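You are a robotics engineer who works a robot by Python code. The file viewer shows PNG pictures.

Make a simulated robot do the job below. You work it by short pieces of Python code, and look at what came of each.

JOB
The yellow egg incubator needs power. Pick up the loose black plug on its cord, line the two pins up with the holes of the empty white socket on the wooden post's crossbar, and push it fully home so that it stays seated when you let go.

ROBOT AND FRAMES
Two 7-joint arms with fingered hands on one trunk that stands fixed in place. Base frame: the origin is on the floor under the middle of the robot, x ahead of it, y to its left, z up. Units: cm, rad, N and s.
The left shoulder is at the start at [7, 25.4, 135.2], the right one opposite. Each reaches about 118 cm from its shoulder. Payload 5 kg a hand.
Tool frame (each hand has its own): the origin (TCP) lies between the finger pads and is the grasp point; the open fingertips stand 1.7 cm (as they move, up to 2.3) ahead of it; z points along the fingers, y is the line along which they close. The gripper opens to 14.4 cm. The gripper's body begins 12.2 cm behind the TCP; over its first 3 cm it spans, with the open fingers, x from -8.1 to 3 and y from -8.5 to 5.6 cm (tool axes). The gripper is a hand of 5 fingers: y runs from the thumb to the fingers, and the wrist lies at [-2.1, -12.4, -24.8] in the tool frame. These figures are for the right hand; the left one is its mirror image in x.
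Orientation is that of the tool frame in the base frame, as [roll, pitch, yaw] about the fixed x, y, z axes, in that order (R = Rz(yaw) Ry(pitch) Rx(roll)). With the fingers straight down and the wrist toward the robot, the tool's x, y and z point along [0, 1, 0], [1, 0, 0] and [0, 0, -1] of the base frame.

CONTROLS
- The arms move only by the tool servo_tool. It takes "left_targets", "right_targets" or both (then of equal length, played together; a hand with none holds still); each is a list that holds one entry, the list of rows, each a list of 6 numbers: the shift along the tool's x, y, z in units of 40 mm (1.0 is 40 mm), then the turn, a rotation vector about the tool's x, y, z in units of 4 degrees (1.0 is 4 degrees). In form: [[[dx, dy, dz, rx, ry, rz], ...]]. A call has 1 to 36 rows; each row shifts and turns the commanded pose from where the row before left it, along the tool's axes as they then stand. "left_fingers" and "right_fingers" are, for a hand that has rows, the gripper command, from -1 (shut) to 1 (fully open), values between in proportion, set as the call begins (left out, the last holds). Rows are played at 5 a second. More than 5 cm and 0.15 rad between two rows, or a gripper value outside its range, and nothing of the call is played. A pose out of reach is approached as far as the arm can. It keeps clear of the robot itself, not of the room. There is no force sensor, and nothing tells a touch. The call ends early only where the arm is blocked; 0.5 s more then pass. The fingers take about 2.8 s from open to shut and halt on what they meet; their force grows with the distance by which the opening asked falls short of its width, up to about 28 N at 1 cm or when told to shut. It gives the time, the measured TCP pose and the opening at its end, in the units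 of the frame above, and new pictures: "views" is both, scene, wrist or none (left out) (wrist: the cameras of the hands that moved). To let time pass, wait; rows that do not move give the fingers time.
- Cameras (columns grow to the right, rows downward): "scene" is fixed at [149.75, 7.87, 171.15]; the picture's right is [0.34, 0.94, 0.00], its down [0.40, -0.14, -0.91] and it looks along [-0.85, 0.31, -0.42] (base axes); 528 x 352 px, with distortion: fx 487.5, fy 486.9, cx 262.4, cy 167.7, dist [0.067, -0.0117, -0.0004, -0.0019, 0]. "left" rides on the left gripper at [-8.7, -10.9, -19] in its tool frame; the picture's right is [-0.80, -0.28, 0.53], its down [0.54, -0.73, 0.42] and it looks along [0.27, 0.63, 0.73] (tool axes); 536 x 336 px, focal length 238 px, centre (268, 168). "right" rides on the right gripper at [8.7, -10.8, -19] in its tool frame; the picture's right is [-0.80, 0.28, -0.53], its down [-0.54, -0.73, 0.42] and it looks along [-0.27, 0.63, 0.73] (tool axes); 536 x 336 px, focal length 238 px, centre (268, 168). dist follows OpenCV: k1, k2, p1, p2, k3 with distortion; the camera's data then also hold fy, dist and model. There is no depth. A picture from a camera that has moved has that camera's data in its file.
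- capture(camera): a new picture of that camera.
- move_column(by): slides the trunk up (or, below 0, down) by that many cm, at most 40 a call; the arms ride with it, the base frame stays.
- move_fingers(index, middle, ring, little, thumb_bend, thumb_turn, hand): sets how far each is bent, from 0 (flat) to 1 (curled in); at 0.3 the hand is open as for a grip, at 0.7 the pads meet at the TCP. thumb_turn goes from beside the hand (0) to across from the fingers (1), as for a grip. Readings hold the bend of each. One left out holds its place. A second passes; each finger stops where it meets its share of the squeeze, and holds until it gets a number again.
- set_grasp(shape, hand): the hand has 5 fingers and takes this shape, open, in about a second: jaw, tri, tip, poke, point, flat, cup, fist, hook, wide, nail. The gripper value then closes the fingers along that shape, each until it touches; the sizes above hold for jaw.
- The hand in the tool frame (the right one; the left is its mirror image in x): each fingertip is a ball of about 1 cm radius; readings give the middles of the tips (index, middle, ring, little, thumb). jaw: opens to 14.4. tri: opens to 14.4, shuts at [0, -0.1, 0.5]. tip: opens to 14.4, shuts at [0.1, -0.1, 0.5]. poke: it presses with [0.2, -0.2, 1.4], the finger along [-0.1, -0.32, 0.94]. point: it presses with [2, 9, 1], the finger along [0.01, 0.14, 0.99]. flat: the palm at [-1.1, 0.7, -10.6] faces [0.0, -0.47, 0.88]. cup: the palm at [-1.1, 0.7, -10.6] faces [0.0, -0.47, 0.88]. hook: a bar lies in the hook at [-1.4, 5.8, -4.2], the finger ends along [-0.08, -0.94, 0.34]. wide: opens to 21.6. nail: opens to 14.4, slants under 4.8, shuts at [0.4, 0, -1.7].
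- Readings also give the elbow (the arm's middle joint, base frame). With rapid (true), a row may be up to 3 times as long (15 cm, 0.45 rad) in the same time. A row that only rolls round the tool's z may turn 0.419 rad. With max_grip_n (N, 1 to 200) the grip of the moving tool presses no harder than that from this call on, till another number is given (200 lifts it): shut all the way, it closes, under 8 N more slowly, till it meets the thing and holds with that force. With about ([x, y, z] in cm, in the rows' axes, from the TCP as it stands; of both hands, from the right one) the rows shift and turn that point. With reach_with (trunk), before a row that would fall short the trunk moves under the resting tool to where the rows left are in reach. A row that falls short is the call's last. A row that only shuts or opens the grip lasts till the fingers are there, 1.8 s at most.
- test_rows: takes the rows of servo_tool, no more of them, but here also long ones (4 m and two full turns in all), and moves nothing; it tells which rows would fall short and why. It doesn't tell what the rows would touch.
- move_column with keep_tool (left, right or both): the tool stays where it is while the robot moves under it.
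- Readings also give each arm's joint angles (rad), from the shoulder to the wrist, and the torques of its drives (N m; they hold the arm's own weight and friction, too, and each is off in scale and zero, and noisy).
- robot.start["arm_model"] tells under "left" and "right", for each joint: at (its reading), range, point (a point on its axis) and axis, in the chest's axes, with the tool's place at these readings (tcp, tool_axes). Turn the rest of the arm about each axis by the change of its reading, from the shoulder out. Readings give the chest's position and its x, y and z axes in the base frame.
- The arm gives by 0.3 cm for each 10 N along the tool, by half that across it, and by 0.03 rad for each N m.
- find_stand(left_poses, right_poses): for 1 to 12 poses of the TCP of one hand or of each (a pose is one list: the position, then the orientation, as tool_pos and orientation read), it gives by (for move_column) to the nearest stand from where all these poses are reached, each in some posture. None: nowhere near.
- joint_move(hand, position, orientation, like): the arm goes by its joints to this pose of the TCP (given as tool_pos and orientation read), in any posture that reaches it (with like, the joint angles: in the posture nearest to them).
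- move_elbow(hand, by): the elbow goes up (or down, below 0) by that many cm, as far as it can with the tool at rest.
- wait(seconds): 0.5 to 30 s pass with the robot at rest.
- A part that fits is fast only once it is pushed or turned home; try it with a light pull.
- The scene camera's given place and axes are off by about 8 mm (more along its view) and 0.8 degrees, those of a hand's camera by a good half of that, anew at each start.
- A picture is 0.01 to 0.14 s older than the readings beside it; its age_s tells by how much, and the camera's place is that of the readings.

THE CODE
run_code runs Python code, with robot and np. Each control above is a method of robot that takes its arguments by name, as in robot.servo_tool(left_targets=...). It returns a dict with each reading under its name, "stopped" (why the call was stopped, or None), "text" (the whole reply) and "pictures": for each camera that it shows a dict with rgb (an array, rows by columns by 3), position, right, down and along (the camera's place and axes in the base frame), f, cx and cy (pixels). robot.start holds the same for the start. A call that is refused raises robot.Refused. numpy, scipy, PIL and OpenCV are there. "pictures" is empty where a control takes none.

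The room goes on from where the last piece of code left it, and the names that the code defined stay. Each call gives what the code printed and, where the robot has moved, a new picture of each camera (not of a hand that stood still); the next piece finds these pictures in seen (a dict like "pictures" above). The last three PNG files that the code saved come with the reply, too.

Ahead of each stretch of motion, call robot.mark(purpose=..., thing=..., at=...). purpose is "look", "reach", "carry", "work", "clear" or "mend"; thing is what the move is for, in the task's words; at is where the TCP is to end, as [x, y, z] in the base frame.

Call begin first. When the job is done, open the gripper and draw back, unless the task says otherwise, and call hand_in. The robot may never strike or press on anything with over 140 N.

Request:
begin()

```text
The code runs in /workdir/runs/start0.
time_s: 0.0
left_tool_pos: [42.51, 64.85, 130.55]
left_orientation: [-3.14, 0.0, 1.57]
left_opening: 14.36
left_shape: jaw
left_bend: [0.3, 0.3, 0.3, 0.3, 0.3, 0.97]
left_fingertips: [[-0.91, 8.15, 0.51], [1.62, 8.27, 0.59], [3.84, 8.25, 0.04], [6.1, 8.06, -2.59], [0.05, -8.34, 0.24]]
left_joint angles: [-0.246, 1.176, 1.166, 2.093, 1.468, -1.89, 0.162]
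left_joint torques: [10.15, 36.41, 11.53, -0.68, -0.61, 2.1, 0.08]
left_elbow: [4.84, 69.71, 120.39]
right_tool_pos: [59.48, 9.63, 123.75]
right_orientation: [-3.14, 0.002, 1.571]
right_opening: 14.39
right_shape: jaw
right_bend: [0.3, 0.3, 0.3, 0.3, 0.3, 0.97]
right_fingertips: [[0.89, 8.07, 0.5], [-1.49, 8.21, 0.54], [-3.9, 8.28, 0.04], [-6.0, 7.95, -2.57], [-0.03, -8.3, 0.34]]
right_joint angles: [1.723, 0.288, -1.396, 2.046, -1.991, 1.798, -1.473]
right_joint torques: [39.3, 0.77, 18.71, -1.22, -2.56, 0.26, -0.15]
right_elbow: [52.34, -35.24, 142.73]
trunk travel left (down, up): [-45.0, 49.0]
chest position: [0.62, 0.4, 135.25]
chest axes: [[1.0, 0.0, -0.004], [0.0, 1.0, -0.003], [0.004, 0.003, 1.0]]
at 0 s; pictures: scene, right, left
```

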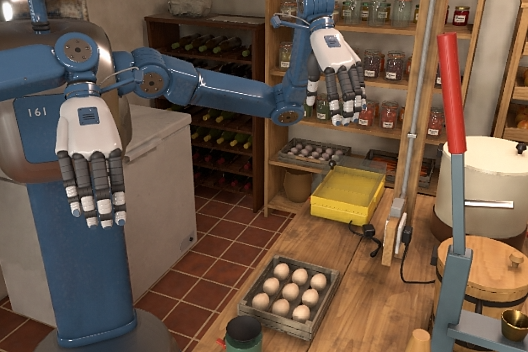

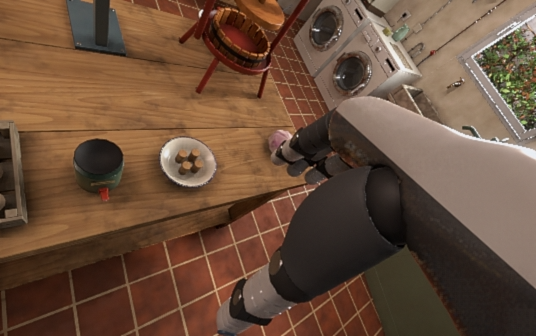

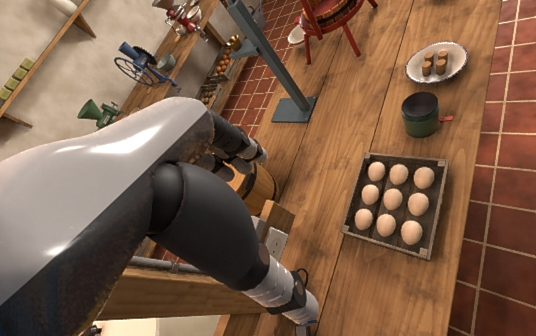

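```python
from PIL import Image
import cv2
s=robot.start
print(s.keys())
for k,p in s['pictures'].items():
    print(k,{a:(b if a!='rgb' else b.shape) for a,b in p.items()})
print(s['arm_model'])
def crop(p,box,sc,name):
    im=Image.fromarray(p['rgb'] if isinstance(p,dict) else p).crop(box)
    im=im.resize((im.width*sc,im.height*sc),Image.BICUBIC); im.save(name)
crop(s['pictures']['scene'],(300,150,450,300),7,'a.png')
crop(s['pictures']['left'],(200,180,360,336),6,'b.png')
crop(s['pictures']['scene'],(0,0,528,352),3,'c.png')
```

```text
dict_keys(['stopped', 'text', 'time_s', 'left_tool_pos', 'left_orientation', 'left_opening', 'left_shape', 'left_bend', 'left_fingertips', 'left_joint angles', 'left_joint torques', 'left_elbow', 'right_tool_pos', 'right_orientation', 'right_opening', 'right_shape', 'right_bend', 'right_fingertips', 'right_joint angles', 'right_joint torques', 'right_elbow', 'trunk travel left (down, up)', 'chest position', 'chest axes', 'pictures', 'arm_model'])
scene {'position': array([149.75,   7.87, 171.15]), 'right': array([0.3399, 0.9405, 0.    ]), 'down': array([ 0.3989, -0.1442, -0.9056]), 'along': array([-0.8517,  0.3078, -0.4241]), 'f': 487.5, 'cx': 262.4, 'cy': 167.7, 'fy': 486.9, 'dist': array([ 0.067 , -0.0117, -0.0004, -0.0019,  0.    ]), 'model': 'radial', 'age_s': 0.092, 'rgb': (352, 528, 3)}
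right {'position': array([ 48.63,  18.49, 142.76]), 'right': array([ 0.2847, -0.7966,  0.5333]), 'down': array([-0.726 , -0.5425, -0.4227]), 'along': array([ 0.626 , -0.2667, -0.7327]), 'f': 238.1, 'cx': 268.0, 'cy': 168.0, 'age_s': 0.052, 'rgb': (336, 536, 3)}
left {'position': array([ 31.65,  56.22, 149.58]), 'right': array([-0.2858, -0.7977, -0.5311]), 'down': array([-0.7263,  0.5418, -0.4231]), 'along': array([ 0.6252,  0.2648, -0.7342]), 'f': 238.1, 'cx': 268.0, 'cy': 168.0, 'age_s': 0.023, 'rgb': (336, 536, 3)}
{'left': {'at': [-0.24609, 1.17705, 1.1664, 2.09317, 1.46782, -1.89054, 0.16214], 'range': [[-1.15192, 2.96706], [-0.40143, 2.56563], [-2.56563, 2.56563], [0.03491, 2.51327], [-2.86234, 2.86234], [-2.00713, 2.00713], [-3.00197, 3.00197]], 'point': [[6.45, 16.77, 0.12], [6.45, 24.97, 0.14], [5.16, 37.95, -5.05], [4.21, 69.47, -14.59], [12.6, 70.73, -3.13], [28.85, 66.1, 20.9], [32.2, 66.12, 16.53]], 'axis': [[0.0, -1.0, -0.003], [0.9708, 0.0007, -0.2397], [0.092, -0.9246, 0.3697], [0.8055, -0.1492, -0.5735], [-0.5533, 0.1576, -0.818], [-0.1285, -0.9863, -0.1031], [-0.6074, -0.0039, 0.7944]], 'slides': [False, False, False, False, False, False, False], 'tcp': [41.46, 64.09, -3.84], 'tool_axes': [[0.0002, 1.0, 0.0051], [1.0, -0.0003, 0.007], [0.007, 0.0051, -1.0]]}, 'right': {'at': [1.72247, 0.28746, -1.39661, 2.0457, -1.99142, 1.79751, -1.47306], 'range': [[-1.15192, 2.96706], [-0.40143, 2.56563], [-2.56563, 2.56563], [0.03491, 2.51327], [-2.86234, 2.86234], [-2.00713, 2.00713], [-3.00197, 3.00197]], 'point': [[6.45, -17.57, 0.02], [6.45, -25.77, -0.01], [19.76, -29.76, 2.07], [51.67, -35.74, 7.68], [52.1, -21.71, 10.23], [45.88, 6.76, 13.92], [49.22, 6.78, 9.55]], 'axis': [[0.0, -1.0, -0.003], [0.1551, 0.0029, -0.9879], [0.9474, -0.2839, 0.1479], [-0.2013, -0.1691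, 0.9648], [-0.2119, 0.9692, 0.1256], [-0.7908, -0.0945, -0.6047], [0.6071, 0.0038, -0.7946]], 'slides': [False, False, False, False, False, False, False], 'tcp': [58.47, 9.01, -10.81], 'tool_axes': [[0.0001, 1.0, 0.0049], [1.0, -0.0002, 0.0067], [0.0067, 0.0049, -1.0]]}}
at 0 s; pictures: a.png, b.png, c.png
```

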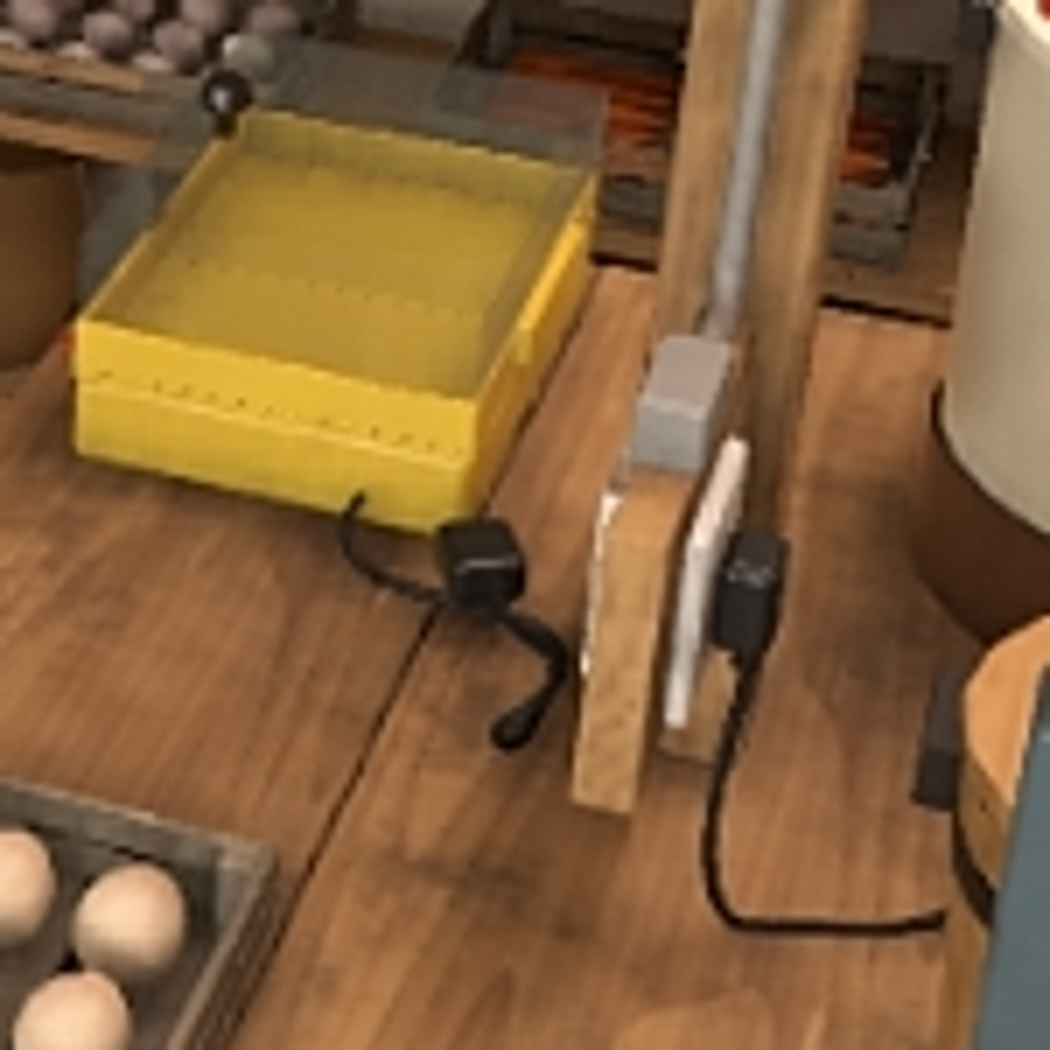

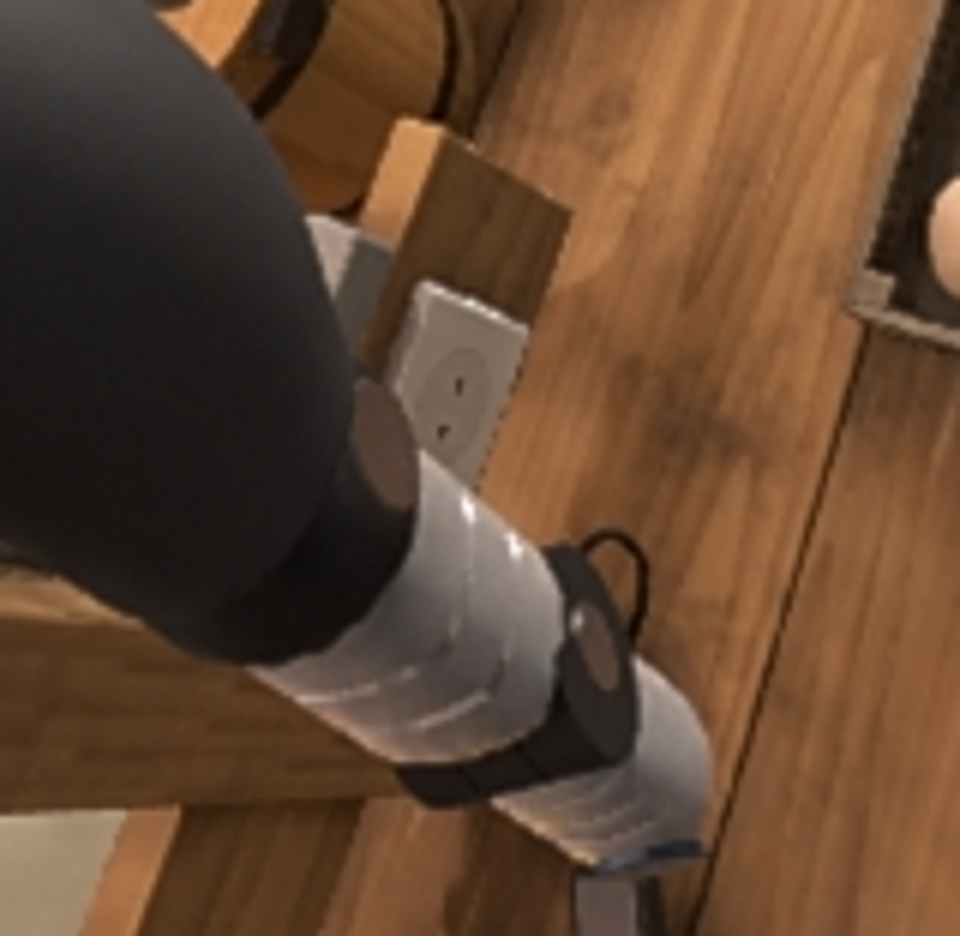

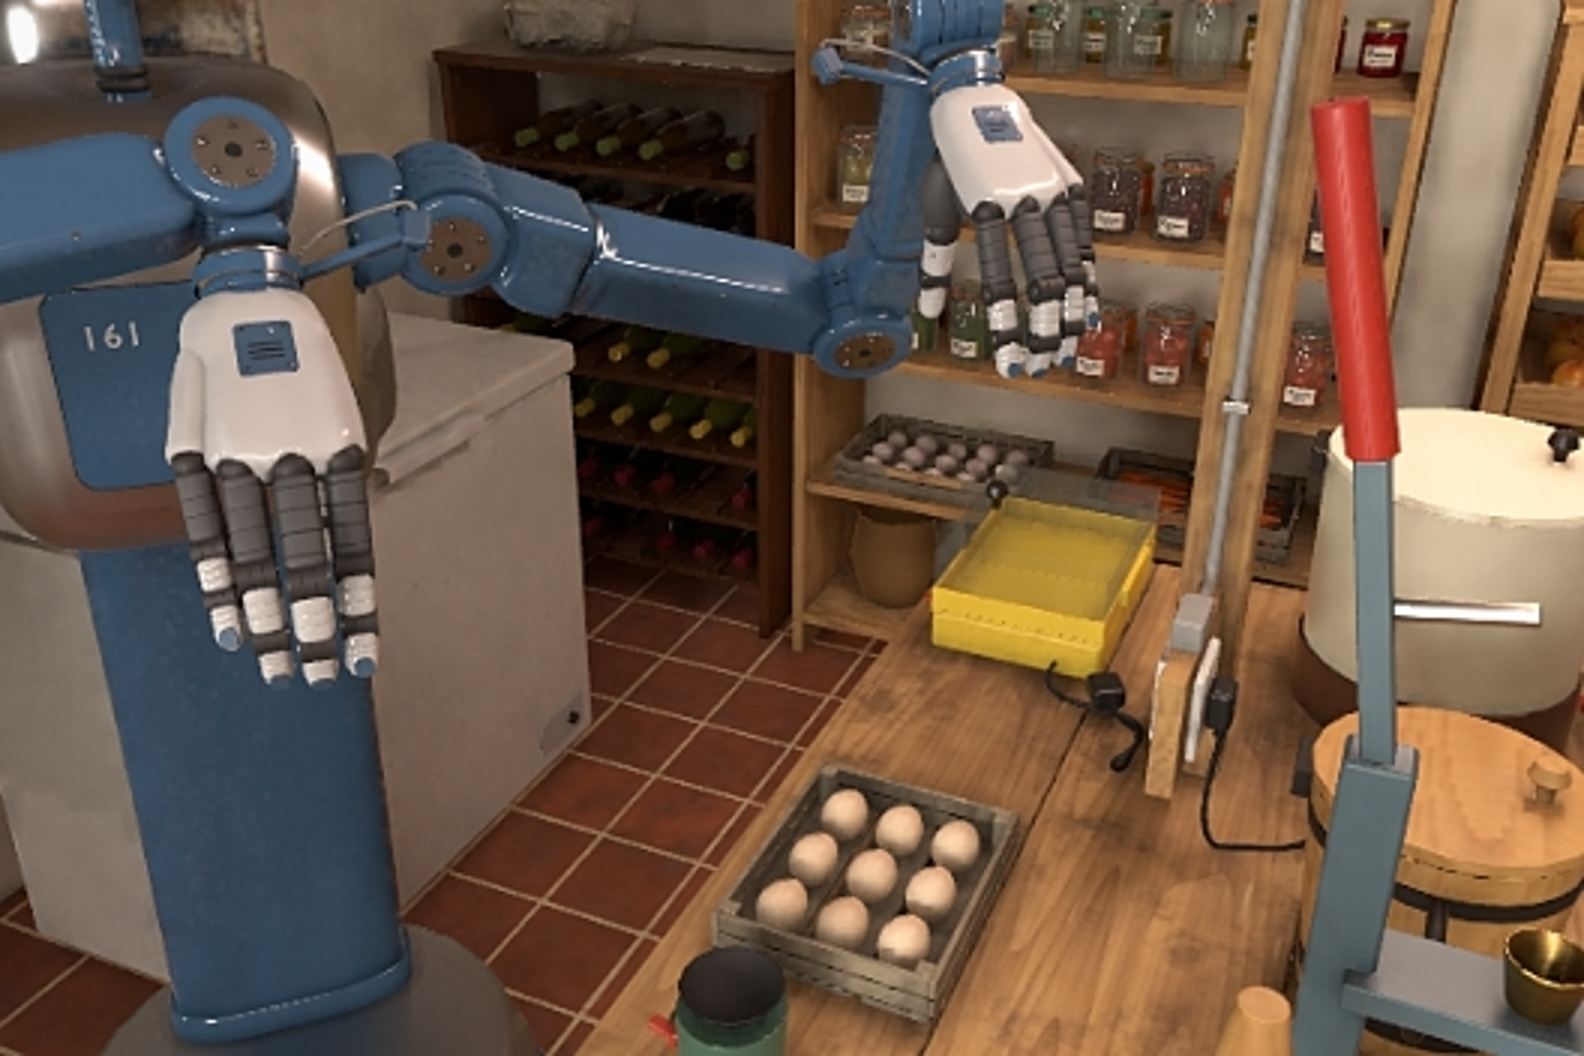

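```python
from scipy.spatial.transform import Rotation as Rot
np.set_printoptions(precision=3,suppress=True,linewidth=150)
def ray(p,uv):
    u,v=uv
    if 'dist' in p:
        K=np.array([[p['f'],0,p['cx']],[0,p['fy'],p['cy']],[0,0,1]])
        x,y=cv2.undistortPoints(np.array([[[u,v]]],float),K,np.array(p['dist']))[0,0]
    else: x,y=(u-p['cx'])/p['f'],(v-p['cy'])/p['f']
    d=p['right']*x+p['down']*y+p['along']
    return np.array(p['position']),d/np.linalg.norm(d)
def proj(p,X):
    X=np.atleast_2d(X)-p['position']
    c=np.stack([X@p['right'],X@p['down'],X@p['along']],1)
    if 'dist' in p:
        K=np.array([[p['f'],0,p['cx']],[0,p['fy'],p['cy']],[0,0,1]])
        return cv2.projectPoints(c,np.zeros(3),np.zeros(3),K,np.array(p['dist']))[0][:,0]
    return c[:,:2]/c[:,2:]*p['f']+[p['cx'],p['cy']]
def tri(*obs):
    A=np.zeros((3,3));b=np.zeros(3);rs=[]
    for p,uv in obs:
        o,d=ray(p,uv);M=np.eye(3)-np.outer(d,d);A+=M;b+=M@o;rs.append((o,M))
    X=np.linalg.solve(A,b)
    return X,np.array([np.linalg.norm(M@(X-o)) for o,M in rs])
def onz(p,uv,z):
    o,d=ray(p,uv);return o+d*(z-o[2])/d[2]
S0,L0,R0=[s['pictures'][k] for k in('scene','left','right')]
A=lambda x,y:(300+x/7-.5,150+y/7-.5)
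B=lambda x,y:(200+x/6-.5,180+y/6-.5)
C=lambda x,y:(x/3-.5,y/3-.5)
print('crate corner',tri((S0,A(275,850)),(L0,B(848,305))))
print('bar top1',tri((S0,A(618,535)),(L0,B(443,128))))
print('bar top2',tri((S0,A(668,542)),(L0,B(400,118))))
print('bar bot',tri((S0,A(572,805)),(L0,B(572,212))))
print('cord loop',tri((S0,A(505,745)),(L0,B(610,535))))
print('sock top',tri((S0,A(608,495)),(L0,B(425,283))))
print('sock bot',tri((S0,A(584,672)),(L0,B(528,328))))
print('green tin',tri((S0,C(732,985)),(L0,(420,104)),(R0,(98,157))))
print('egg mid',tri((S0,C(871,873)),(L0,(393,198))))
crop(L0,(230,200,350,336),8,'b.png')
crop(S0,(340,205,400,265),16,'a.png')
crop(L0,(0,0,536,336),3,'c.png')
```

```text
crate corner (array([52.855, 65.845, 87.669]), array([0.387, 0.387]))
bar top1 (array([ 60.452,  74.08 , 104.904]), array([0.003, 0.003]))
bar top2 (array([ 61.706,  75.442, 105.125]), array([0.12, 0.12]))
bar bot (array([60.415, 73.942, 93.158]), array([0.38, 0.38]))
cord loop (array([48.875, 79.402, 87.141]), array([0.998, 0.998]))
sock top (array([ 55.738,  77.228, 103.433]), array([0.33, 0.33]))
sock bot (array([55.723, 77.105, 95.392]), array([0.293, 0.293]))
green tin (array([69.503, 32.977, 92.591]), array([0.565, 0.084, 0.493]))
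egg mid (array([54.304, 50.672, 86.102]), array([0.481, 0.481]))
at 0 s; pictures: b.png, a.png, c.png
```

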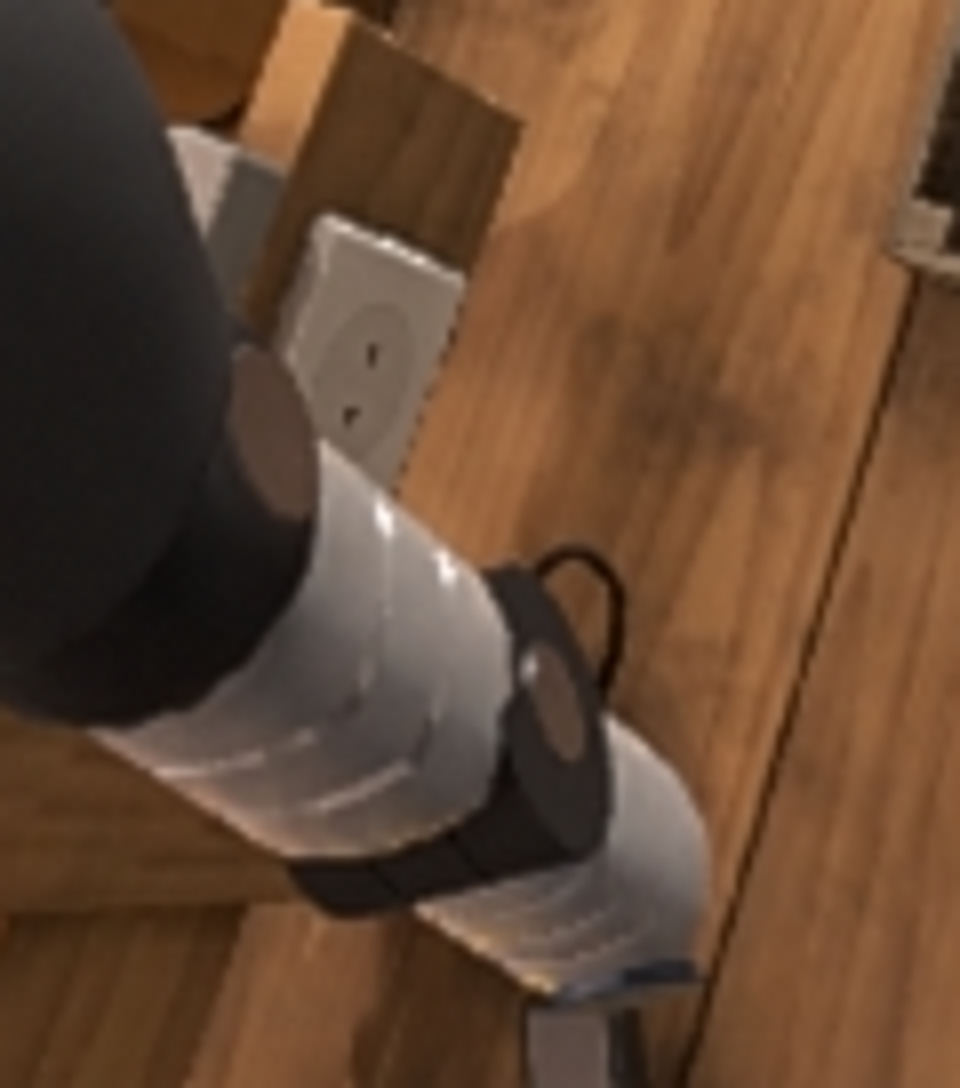

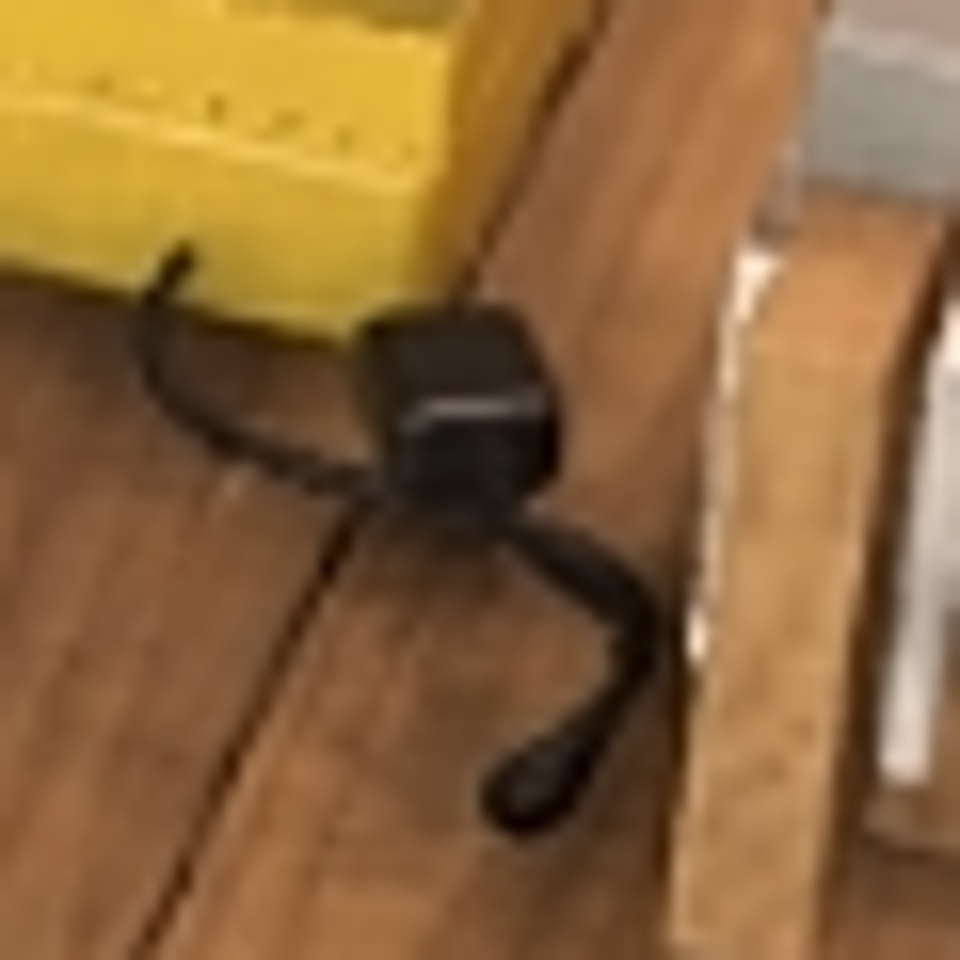

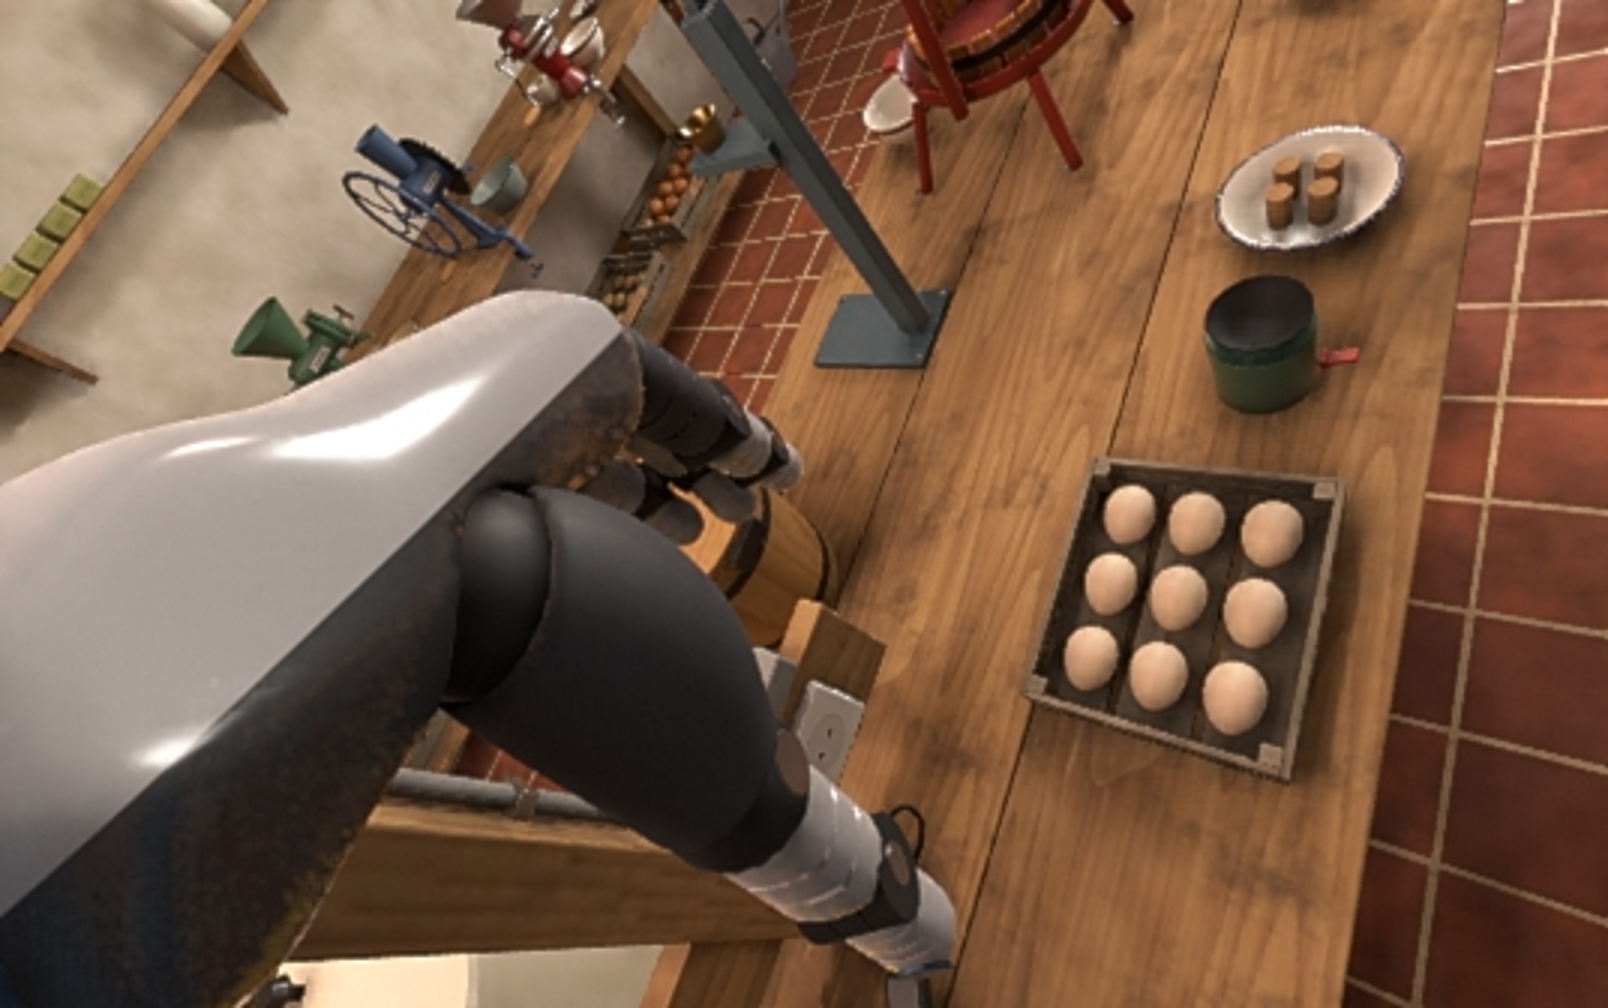

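```python
A2=lambda x,y:(340+x/16-.5,205+y/16-.5)
B2=lambda x,y:(230+x/8-.5,200+y/8-.5)
print('plug top near',tri((S0,A2(475,405)),(L0,B2(570,1010))))
print('cord loop',tri((S0,A2(520,825)),(L0,B2(578,548))))
print('press base', tri((L0,C(815,365)),(R0,(125,55))), tri((L0,C(922,367)),(R0,(125,55))))
print('press leg',tri((L0,C(925,190)),(R0,(262,97))),tri((L0,C(1075,167)),(R0,(262,97))),tri((L0,C(925,190)),(R0,(198,92))))
print('bowl',tri((L0,C(1305,187)),(R0,(188,160))))
print('crate near corner',tri((S0,C(712,907)),(L0,C(1345,480))))
print('crate corner',tri((S0,C(826,766)),(L0,C(1290,778))))
for z in (80,81,82,83,84):
    print(z,'seam S',onz(S0,C(1075,738),z),onz(S0,C(925,1050),z),'L',onz(L0,C(955,1000),z),onz(L0,C(1035,705),z),onz(L0,C(1112,455),z))
    print('  edge',onz(S0,C(870,680),z),onz(S0,C(600,1020),z),onz(L0,C(1340,1000),z),onz(L0,C(1465,260),z))
crop(R0,(0,0,536,336),3,'c.png')
```

```text
plug top near (array([37.439, 84.854, 87.921]), array([0.477, 0.477]))
cord loop (array([49.003, 79.31 , 87.142]), array([0.873, 0.873]))
press base (array([148.629,  77.444,  42.793]), array([4.986, 4.986])) (array([117.313,  59.806,  65.537]), array([2.743, 2.743]))
press leg (array([ 768.156,  -43.505, -381.635]), array([13.165, 13.165])) (array([165.727,   9.161,  45.839]), array([8.582, 8.582])) (array([136.243,  38.368,  67.009]), array([8.415, 8.415]))
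bowl (array([83.038, 19.651, 86.864]), array([0.118, 0.118]))
crate near corner (array([55.547, 35.766, 87.483]), array([0.694, 0.694]))
crate corner (array([39.142, 52.281, 87.039]), array([0.511, 0.511]))
80 seam S [33.988 82.998 80.   ] [69.016 48.872 80.   ] L [35.475 85.129 80.   ] [54.131 67.091 80.   ] [72.995 47.577 80.   ]
  edge [15.452 66.514 80.   ] [56.775 24.776 80.   ] [27.182 58.319 80.   ] [71.042 13.799 80.   ]
81 seam S [35.258 82.174 81.   ] [69.902 48.422 81.   ] L [35.42  84.714 81.   ] [53.807 66.934 81.   ] [72.401 47.701 81.   ]
  edge [16.926 65.871 81.   ] [57.795 24.59  81.   ] [27.247 58.289 81.   ] [70.476 14.409 81.   ]
82 seam S [36.528 81.35  82.   ] [70.787 47.972 82.   ] L [35.365 84.298 82.   ] [53.484 66.778 82.   ] [71.807 47.826 82.   ]
  edge [18.399 65.228 82.   ] [58.815 24.405 82.   ] [27.311 58.259 82.   ] [69.91  15.019 82.   ]
83 seam S [37.798 80.526 83.   ] [71.673 47.522 83.   ] L [35.31  83.883 83.   ] [53.161 66.622 83.   ] [71.213 47.95  83.   ]
  edge [19.872 64.584 83.   ] [59.835 24.219 83.   ] [27.375 58.229 83.   ] [69.344 15.628 83.   ]
84 seam S [39.068 79.702 84.   ] [72.559 47.072 84.   ] L [35.255 83.467 84.   ] [52.838 66.466 84.   ] [70.619 48.074 84.   ]
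  edge [21.346 63.941 84.   ] [60.855 24.034 84.   ] [27.439 58.198 84.   ] [68.778 16.238 84.   ]
at 0 s; pictures: c.png
```

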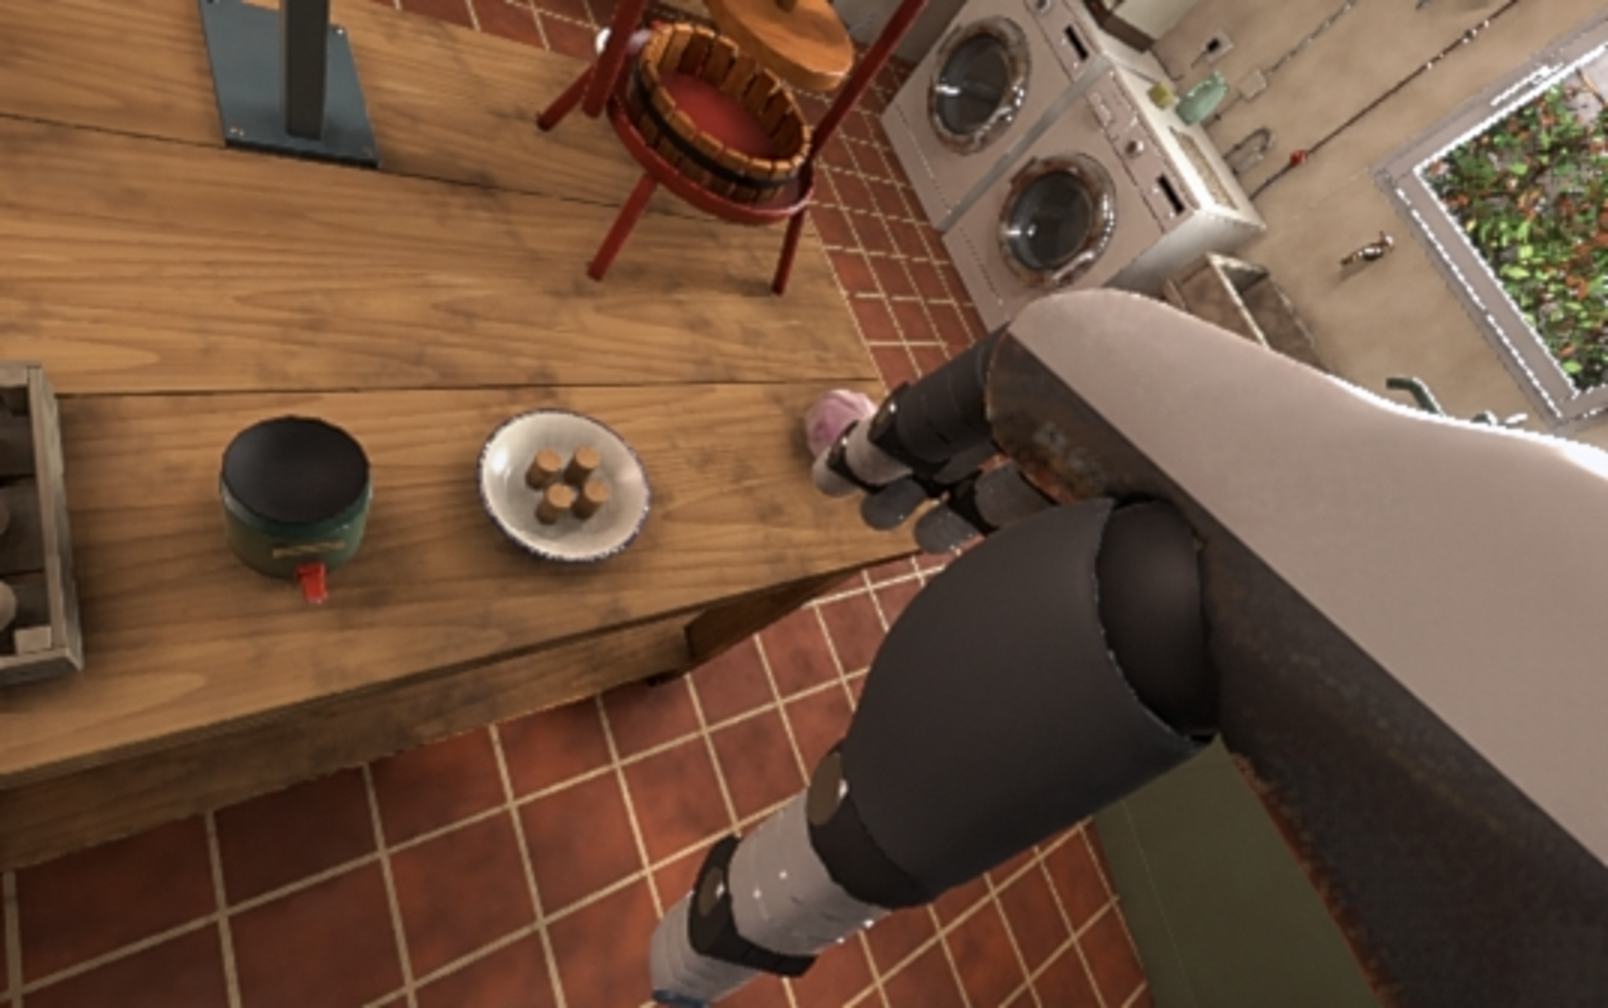

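```python
for z in (86.5,87.9):
    print(z,[onz(S0,A2(*q),z) for q in [(365,325),(505,305),(550,395),(410,410)]])
print('base',[onz(S0,A2(*q),83.6) for q in [(400,520),(550,490),(520,535),(640,610),(520,820),(380,490),(150,360)]])
print('incub base',[onz(S0,A(*q),83.6) for q in [(78,458),(465,535),(592,245)]])
print('post base',[onz(S0,A(*q),83.6) for q in [(660,745),(715,760),(770,620)]])
# bar frame
n=np.array([1,1,0])/2**.5; t=np.array([-1,1,0])/2**.5
def onplane(p,uv,P,N):
    o,d=ray(p,uv);return o+d*((P-o)@N)/(d@N)
P=np.array([55.73,77.2,99])
for q in [(372,352),(350,415),(362,383),(325,215),(465,280)]:
    X=onplane(L0,B2(*q),P,n);print(q,X,X@n,X@t)
P=np.array([60.43,74,99])
for q in [(385,795),(640,850),(300,955),(770,940)]:
    X=onplane(L0,C(*q),P,n);print(q,X,X@n,X@t)
crop(S0,(380,190,430,270),13,'a.png')
im=S0['rgb'].astype(float)/255
crop((np.clip(im**0.5,0,1)*255).astype(np.uint8),(345,210,395,260),18,'b.png')
```

```text
86.5 [array([32.284, 85.045, 86.5  ]), array([32.565, 88.139, 86.5  ]), array([35.853, 87.17 , 86.5  ]), array([35.403, 84.237, 86.5  ])]
87.9 [array([34.227, 83.769, 87.9  ]), array([34.503, 86.812, 87.9  ]), array([37.737, 85.858, 87.9  ]), array([37.294, 82.974, 87.9  ])]
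base [array([35.025, 84.518, 83.6  ]), array([35.076, 87.962, 83.6  ]), array([36.311, 86.508, 83.6  ]), array([39.44 , 87.317, 83.6  ]), array([44.819, 81.302, 83.6  ]), array([33.922, 84.709, 83.6  ]), array([27.964, 82.742, 83.6  ])]
incub base [array([16.441, 74.036, 83.6  ]), array([29.288, 88.467, 83.6  ]), array([  4.875, 111.124,  83.6  ])]
post base [array([47.092, 87.479, 83.6  ]), array([48.814, 89.078, 83.6  ]), array([40.383, 97.809, 83.6  ])]
(372, 352) [53.486 79.444 99.356] 93.99570442312775 18.355698017081966
(350, 415) [52.146 80.784 99.316] 93.99570442312776 20.250181542890655
(362, 383) [52.829 80.101 99.294] 93.99570442312775 19.283977285405587
(325, 215) [ 55.639  77.291 104.111] 93.99570442312775 15.310688800247497
(465, 280) [55.636 77.294 95.68 ] 93.99570442312776 15.314324974746498
(385, 795) [ 47.642  86.788 130.578] 95.05636459490756 27.680519646623598
(640, 850) [ 46.747  87.683 113.502] 95.05636459490756 28.945959719434004
(300, 955) [ 42.844  91.586 130.704] 95.05636459490758 34.46602013089476
(770, 940) [42.713 91.717 95.543] 95.05636459490758 34.65062357622588
at 0 s; pictures: a.png, b.png
```

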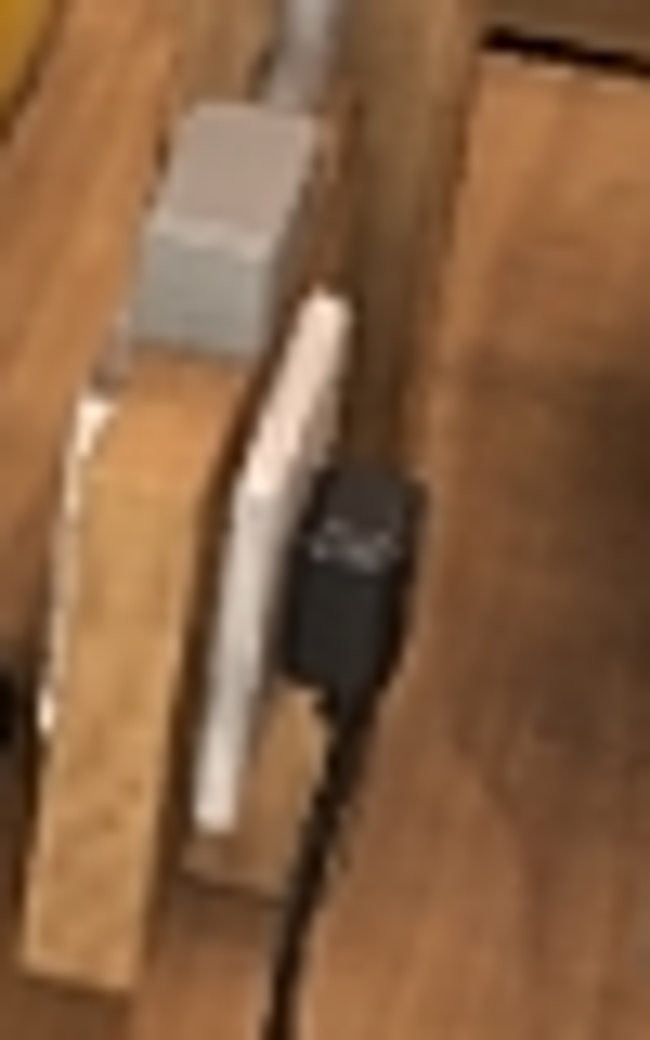

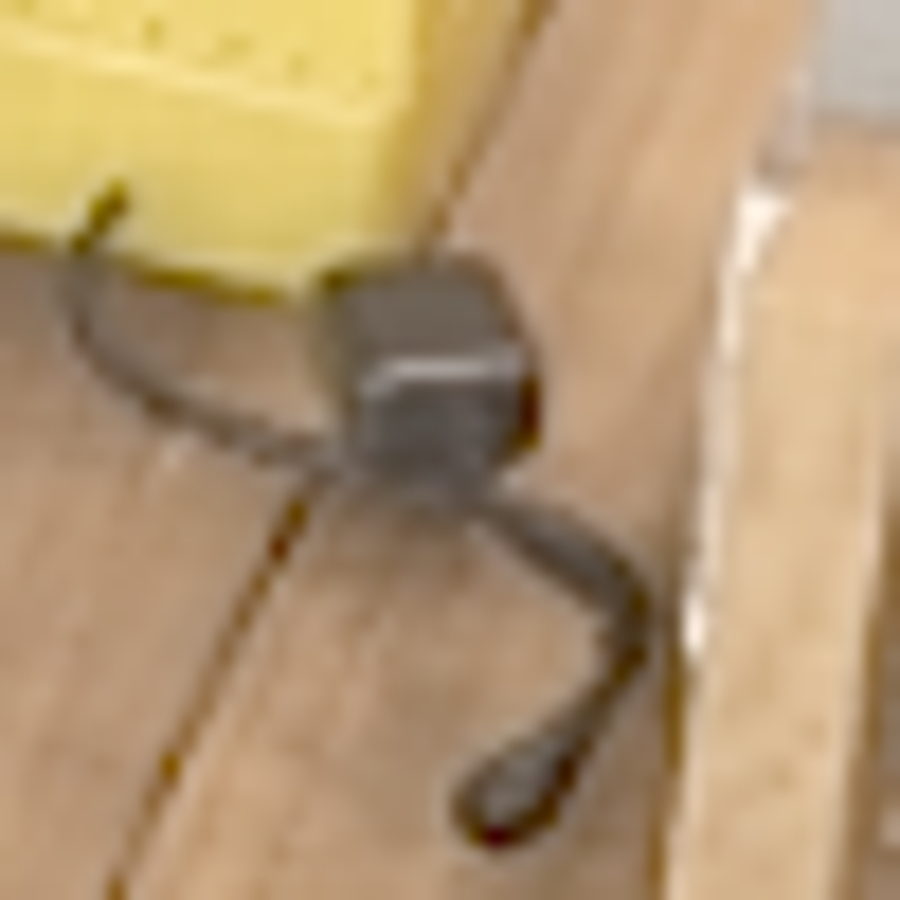

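```python
def Rm(rpy): return Rot.from_euler('xyz',rpy).as_matrix()
def Rz(d): return Rot.from_euler('z',d,degrees=True).as_matrix()
def Rv(ax,d): return Rot.from_rotvec(np.array(ax,float)/np.linalg.norm(ax)*np.radians(d)).as_matrix()
Rdown=np.array([[0,1,0],[1,0,0],[0,0,-1.]]).T
cmd={'p':np.array(s['left_tool_pos'],float),'R':Rm(s['left_orientation'])}
def rows_from(poses,p0=None,R0=None):
    p=cmd['p'] if p0 is None else p0; R=cmd['R'] if R0 is None else R0
    rows=[]
    for q,Q in poses:
        rows.append([float(v) for v in np.r_[R.T@(q-p)/4, Rot.from_matrix(R.T@Q).as_rotvec()/np.radians(4)]])
        p,R=q,Q
    return rows
def line(p1,R1,N,p0=None,R0=None,ease=True,via=None):
    p0=cmd['p'] if p0 is None else p0; R0=cmd['R'] if R0 is None else R0
    p1=np.array(p1,float); rv=Rot.from_matrix(R0.T@R1).as_rotvec(); out=[]
    for i in range(1,N+1):
        u=i/N
        if ease: u=0.5*u+0.5*(1-np.cos(np.pi*u))/2
        q=p0+(p1-p0)*u if via is None else (1-u)**2*p0+2*u*(1-u)*np.array(via)+u*u*p1
        out.append((q,R0@Rot.from_rotvec(rv*u).as_matrix()))
    return out
log=[]
def show(r):
    p=np.array(r['left_tool_pos']);R=Rm(r['left_orientation'])
    print('stopped',r['stopped'],'t',r['time_s'],'pos',p,'err',p-cmd['p'],'rot err deg',np.degrees(Rot.from_matrix(R@cmd['R'].T).as_rotvec()))
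    for k in ('left_opening','left_bend','left_fingertips','left_joint angles','left_joint torques','left_elbow'): print(' ',k,r[k])
def go(poses,**kw):
    r=robot.servo_tool(left_targets=[rows_from(poses)],**kw)
    cmd['p'],cmd['R']=poses[-1]; log.append(r); show(r); return r
path=line([29,76,104],Rz(45)@Rdown,12)
print(robot.test_rows(left_targets=[rows_from(path)])['text'])
robot.mark(purpose='reach',thing='loose black plug',at=[29,76,104])
r1=go(path,left_fingers=0.3,views='both')
L1=r1['pictures']['left'];S1=r1['pictures']['scene']
crop(L1,(0,0,536,336),3,'c.png')
u,v=proj(L1,[35.5,85,86])[0].astype(int);crop(L1,(u-40,v-40,u+40,v+40),12,'a.png')
```

```text
every row is in reach
left fingertips at the last pose, as now bent (base frame): [[35.3, 81.0, 103.7], [33.6, 82.8, 103.6], [32.0, 84.5, 104.2], [30.2, 85.9, 106.8], [23.0, 70.0, 103.9]]
stopped None t 3.6 pos [ 28.77  75.83 103.97] err [-0.23 -0.17 -0.03] rot err deg [-0.097 -0.146  0.161]
  left_opening 9.36
  left_bend [0.44, 0.44, 0.44, 0.44, 0.44, 0.99]
  left_fingertips [[-0.81, 5.75, 0.62], [1.43, 5.62, 0.62], [3.91, 5.78, -0.06], [5.99, 6.08, -1.82], [0.0, -5.77, 0.36]]
  left_joint angles [-0.642, 0.579, 1.243, 2.262, 0.817, -1.611, 0.363]
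  left_joint torques [-3.43, 26.14, 12.71, 8.37, -0.9, 1.89, 0.13]
  left_elbow [-14.46, 53.8, 104.88]
at 4 s; pictures: scene, left, c.png, a.png
```

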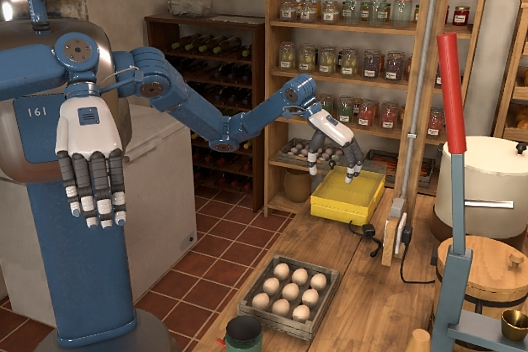

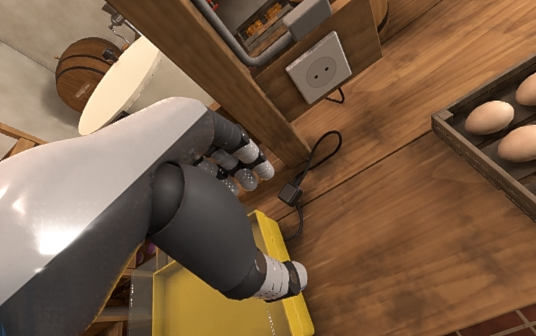

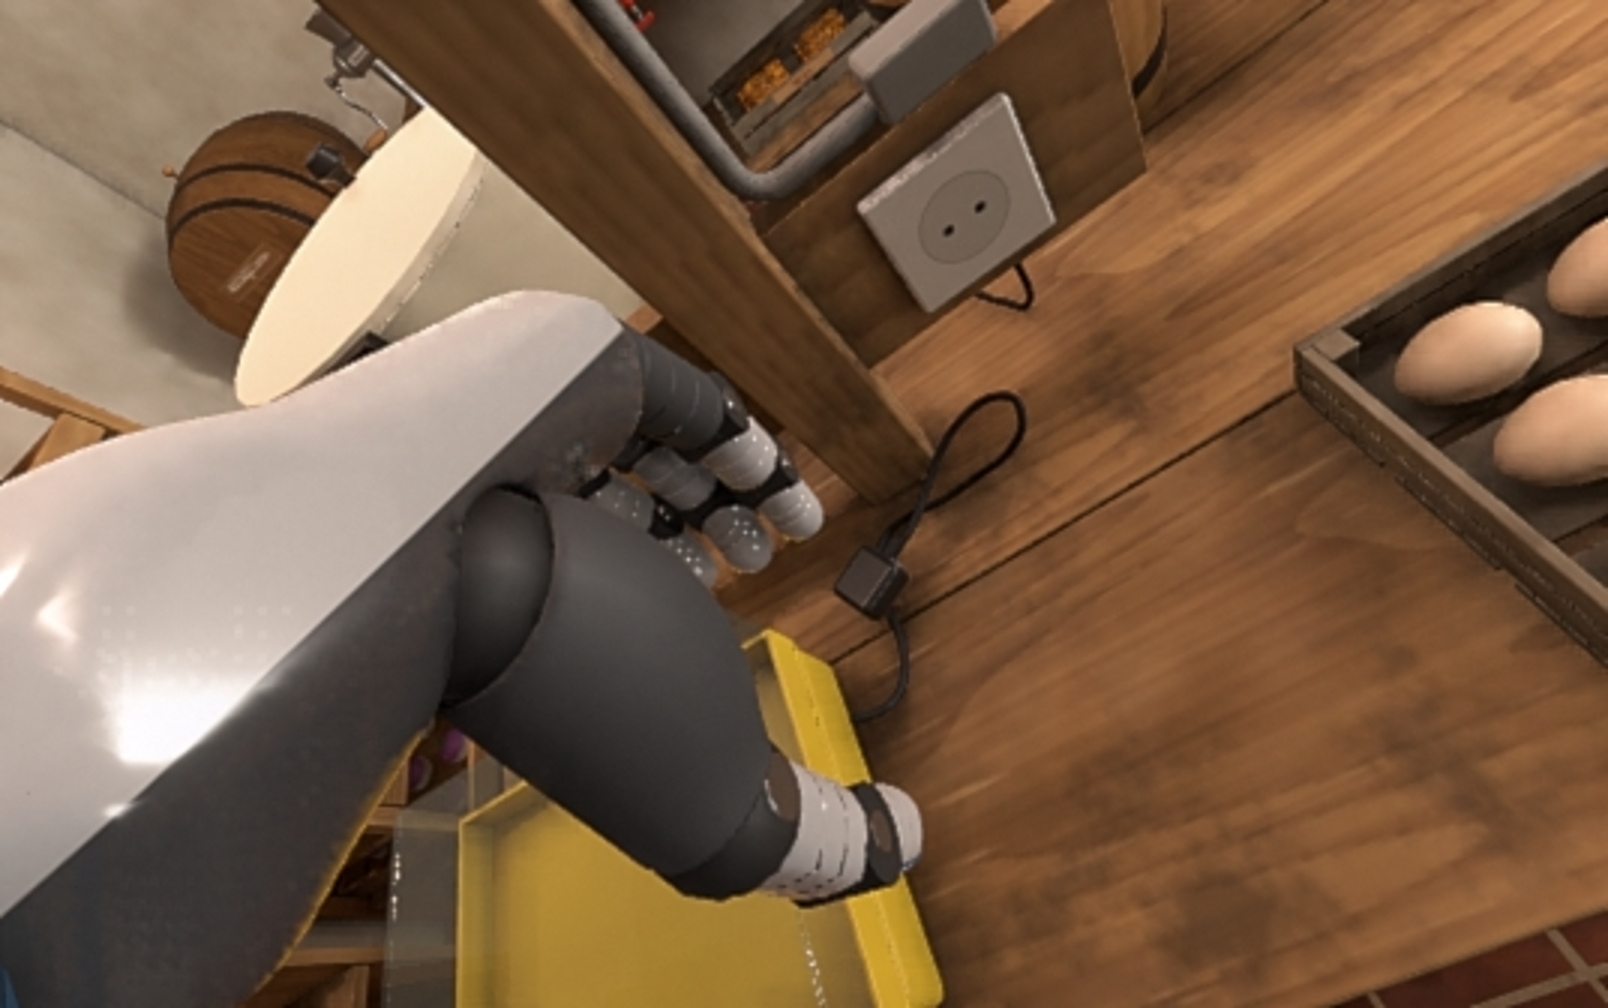

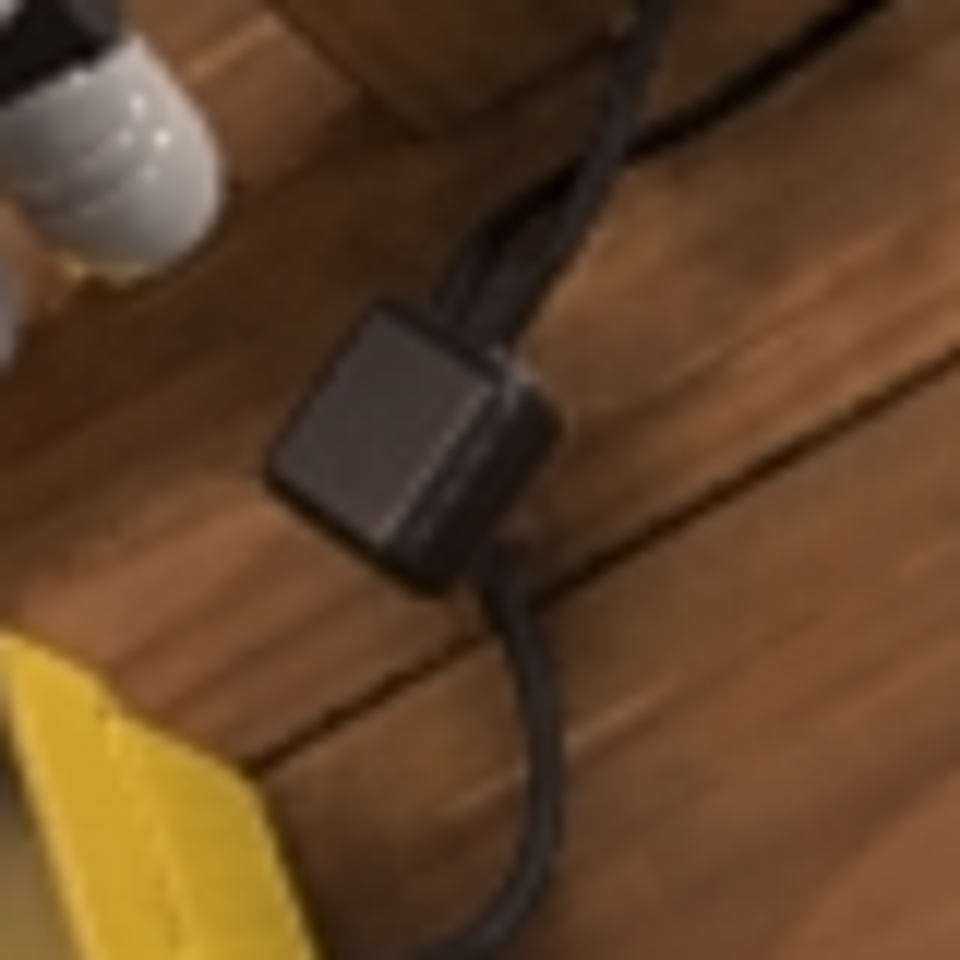

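```python
def gam(p,g=0.5): return (np.clip((p['rgb']/255.)**g,0,1)*255).astype(np.uint8)
print(u,v)
crop(gam(L1,0.55),(u-22,v-25,u+28,v+25),20,'a.png')
crop(L1,(278,22,360,112),12,'b.png')
E=lambda x,y:(u-40+x/12-.5,v-40+y/12-.5)
print(tri((L1,E(385,305)),(S0,A2(550,395))))
print(tri((L1,E(505,390)),(S0,A2(410,410))))
print(tri((L1,E(385,545)),(S0,A2(365,325))))
print(tri((L1,E(268,470)),(S0,A2(505,305))))
print('holes',tri((L1,C(980,207)),(L0,B2(372,352))),tri((L1,C(948,230)),(L0,B2(350,415))))
print('plate',tri((L1,C(1003,93)),(L0,B2(325,215)),(S0,A(608,495))),tri((L1,C(1056,220)),(L0,B2(465,280)),(S0,A(584,672))))
print('bar bot',tri((L1,C(1145,172)),(L0,B(572,212)),(S0,A(572,805))))
print('crate',tri((L1,C(1295,347)),(L0,B(848,305)),(S0,A(275,850))))
print('loop',tri((L1,C(1015,398)),(L0,B2(578,548)),(S0,A2(520,825))))
```

```text
296 197
(array([37.384, 86.372, 87.792]), array([0.305, 0.305]))
(array([36.522, 83.875, 87.518]), array([0.421, 0.421]))
(array([33.745, 84.575, 87.805]), array([0.541, 0.541]))
(array([34.403, 87.156, 87.993]), array([0.318, 0.318]))
holes (array([54.379, 80.708, 97.144]), array([0.24, 0.24])) (array([52.867, 81.98 , 97.349]), array([0.239, 0.239]))
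plate (array([ 55.455,  77.612, 103.026]), array([0.556, 0.67 , 0.414])) (array([55.382, 77.464, 94.985]), array([0.439, 0.515, 0.345]))
bar bot (array([60.138, 74.358, 92.797]), array([0.563, 0.576, 0.525]))
crate (array([52.583, 66.332, 87.298]), array([0.716, 0.535, 0.656]))
loop (array([48.823, 79.788, 87.128]), array([0.812, 0.609, 1.237]))
at 4 s; pictures: a.png, b.png
```

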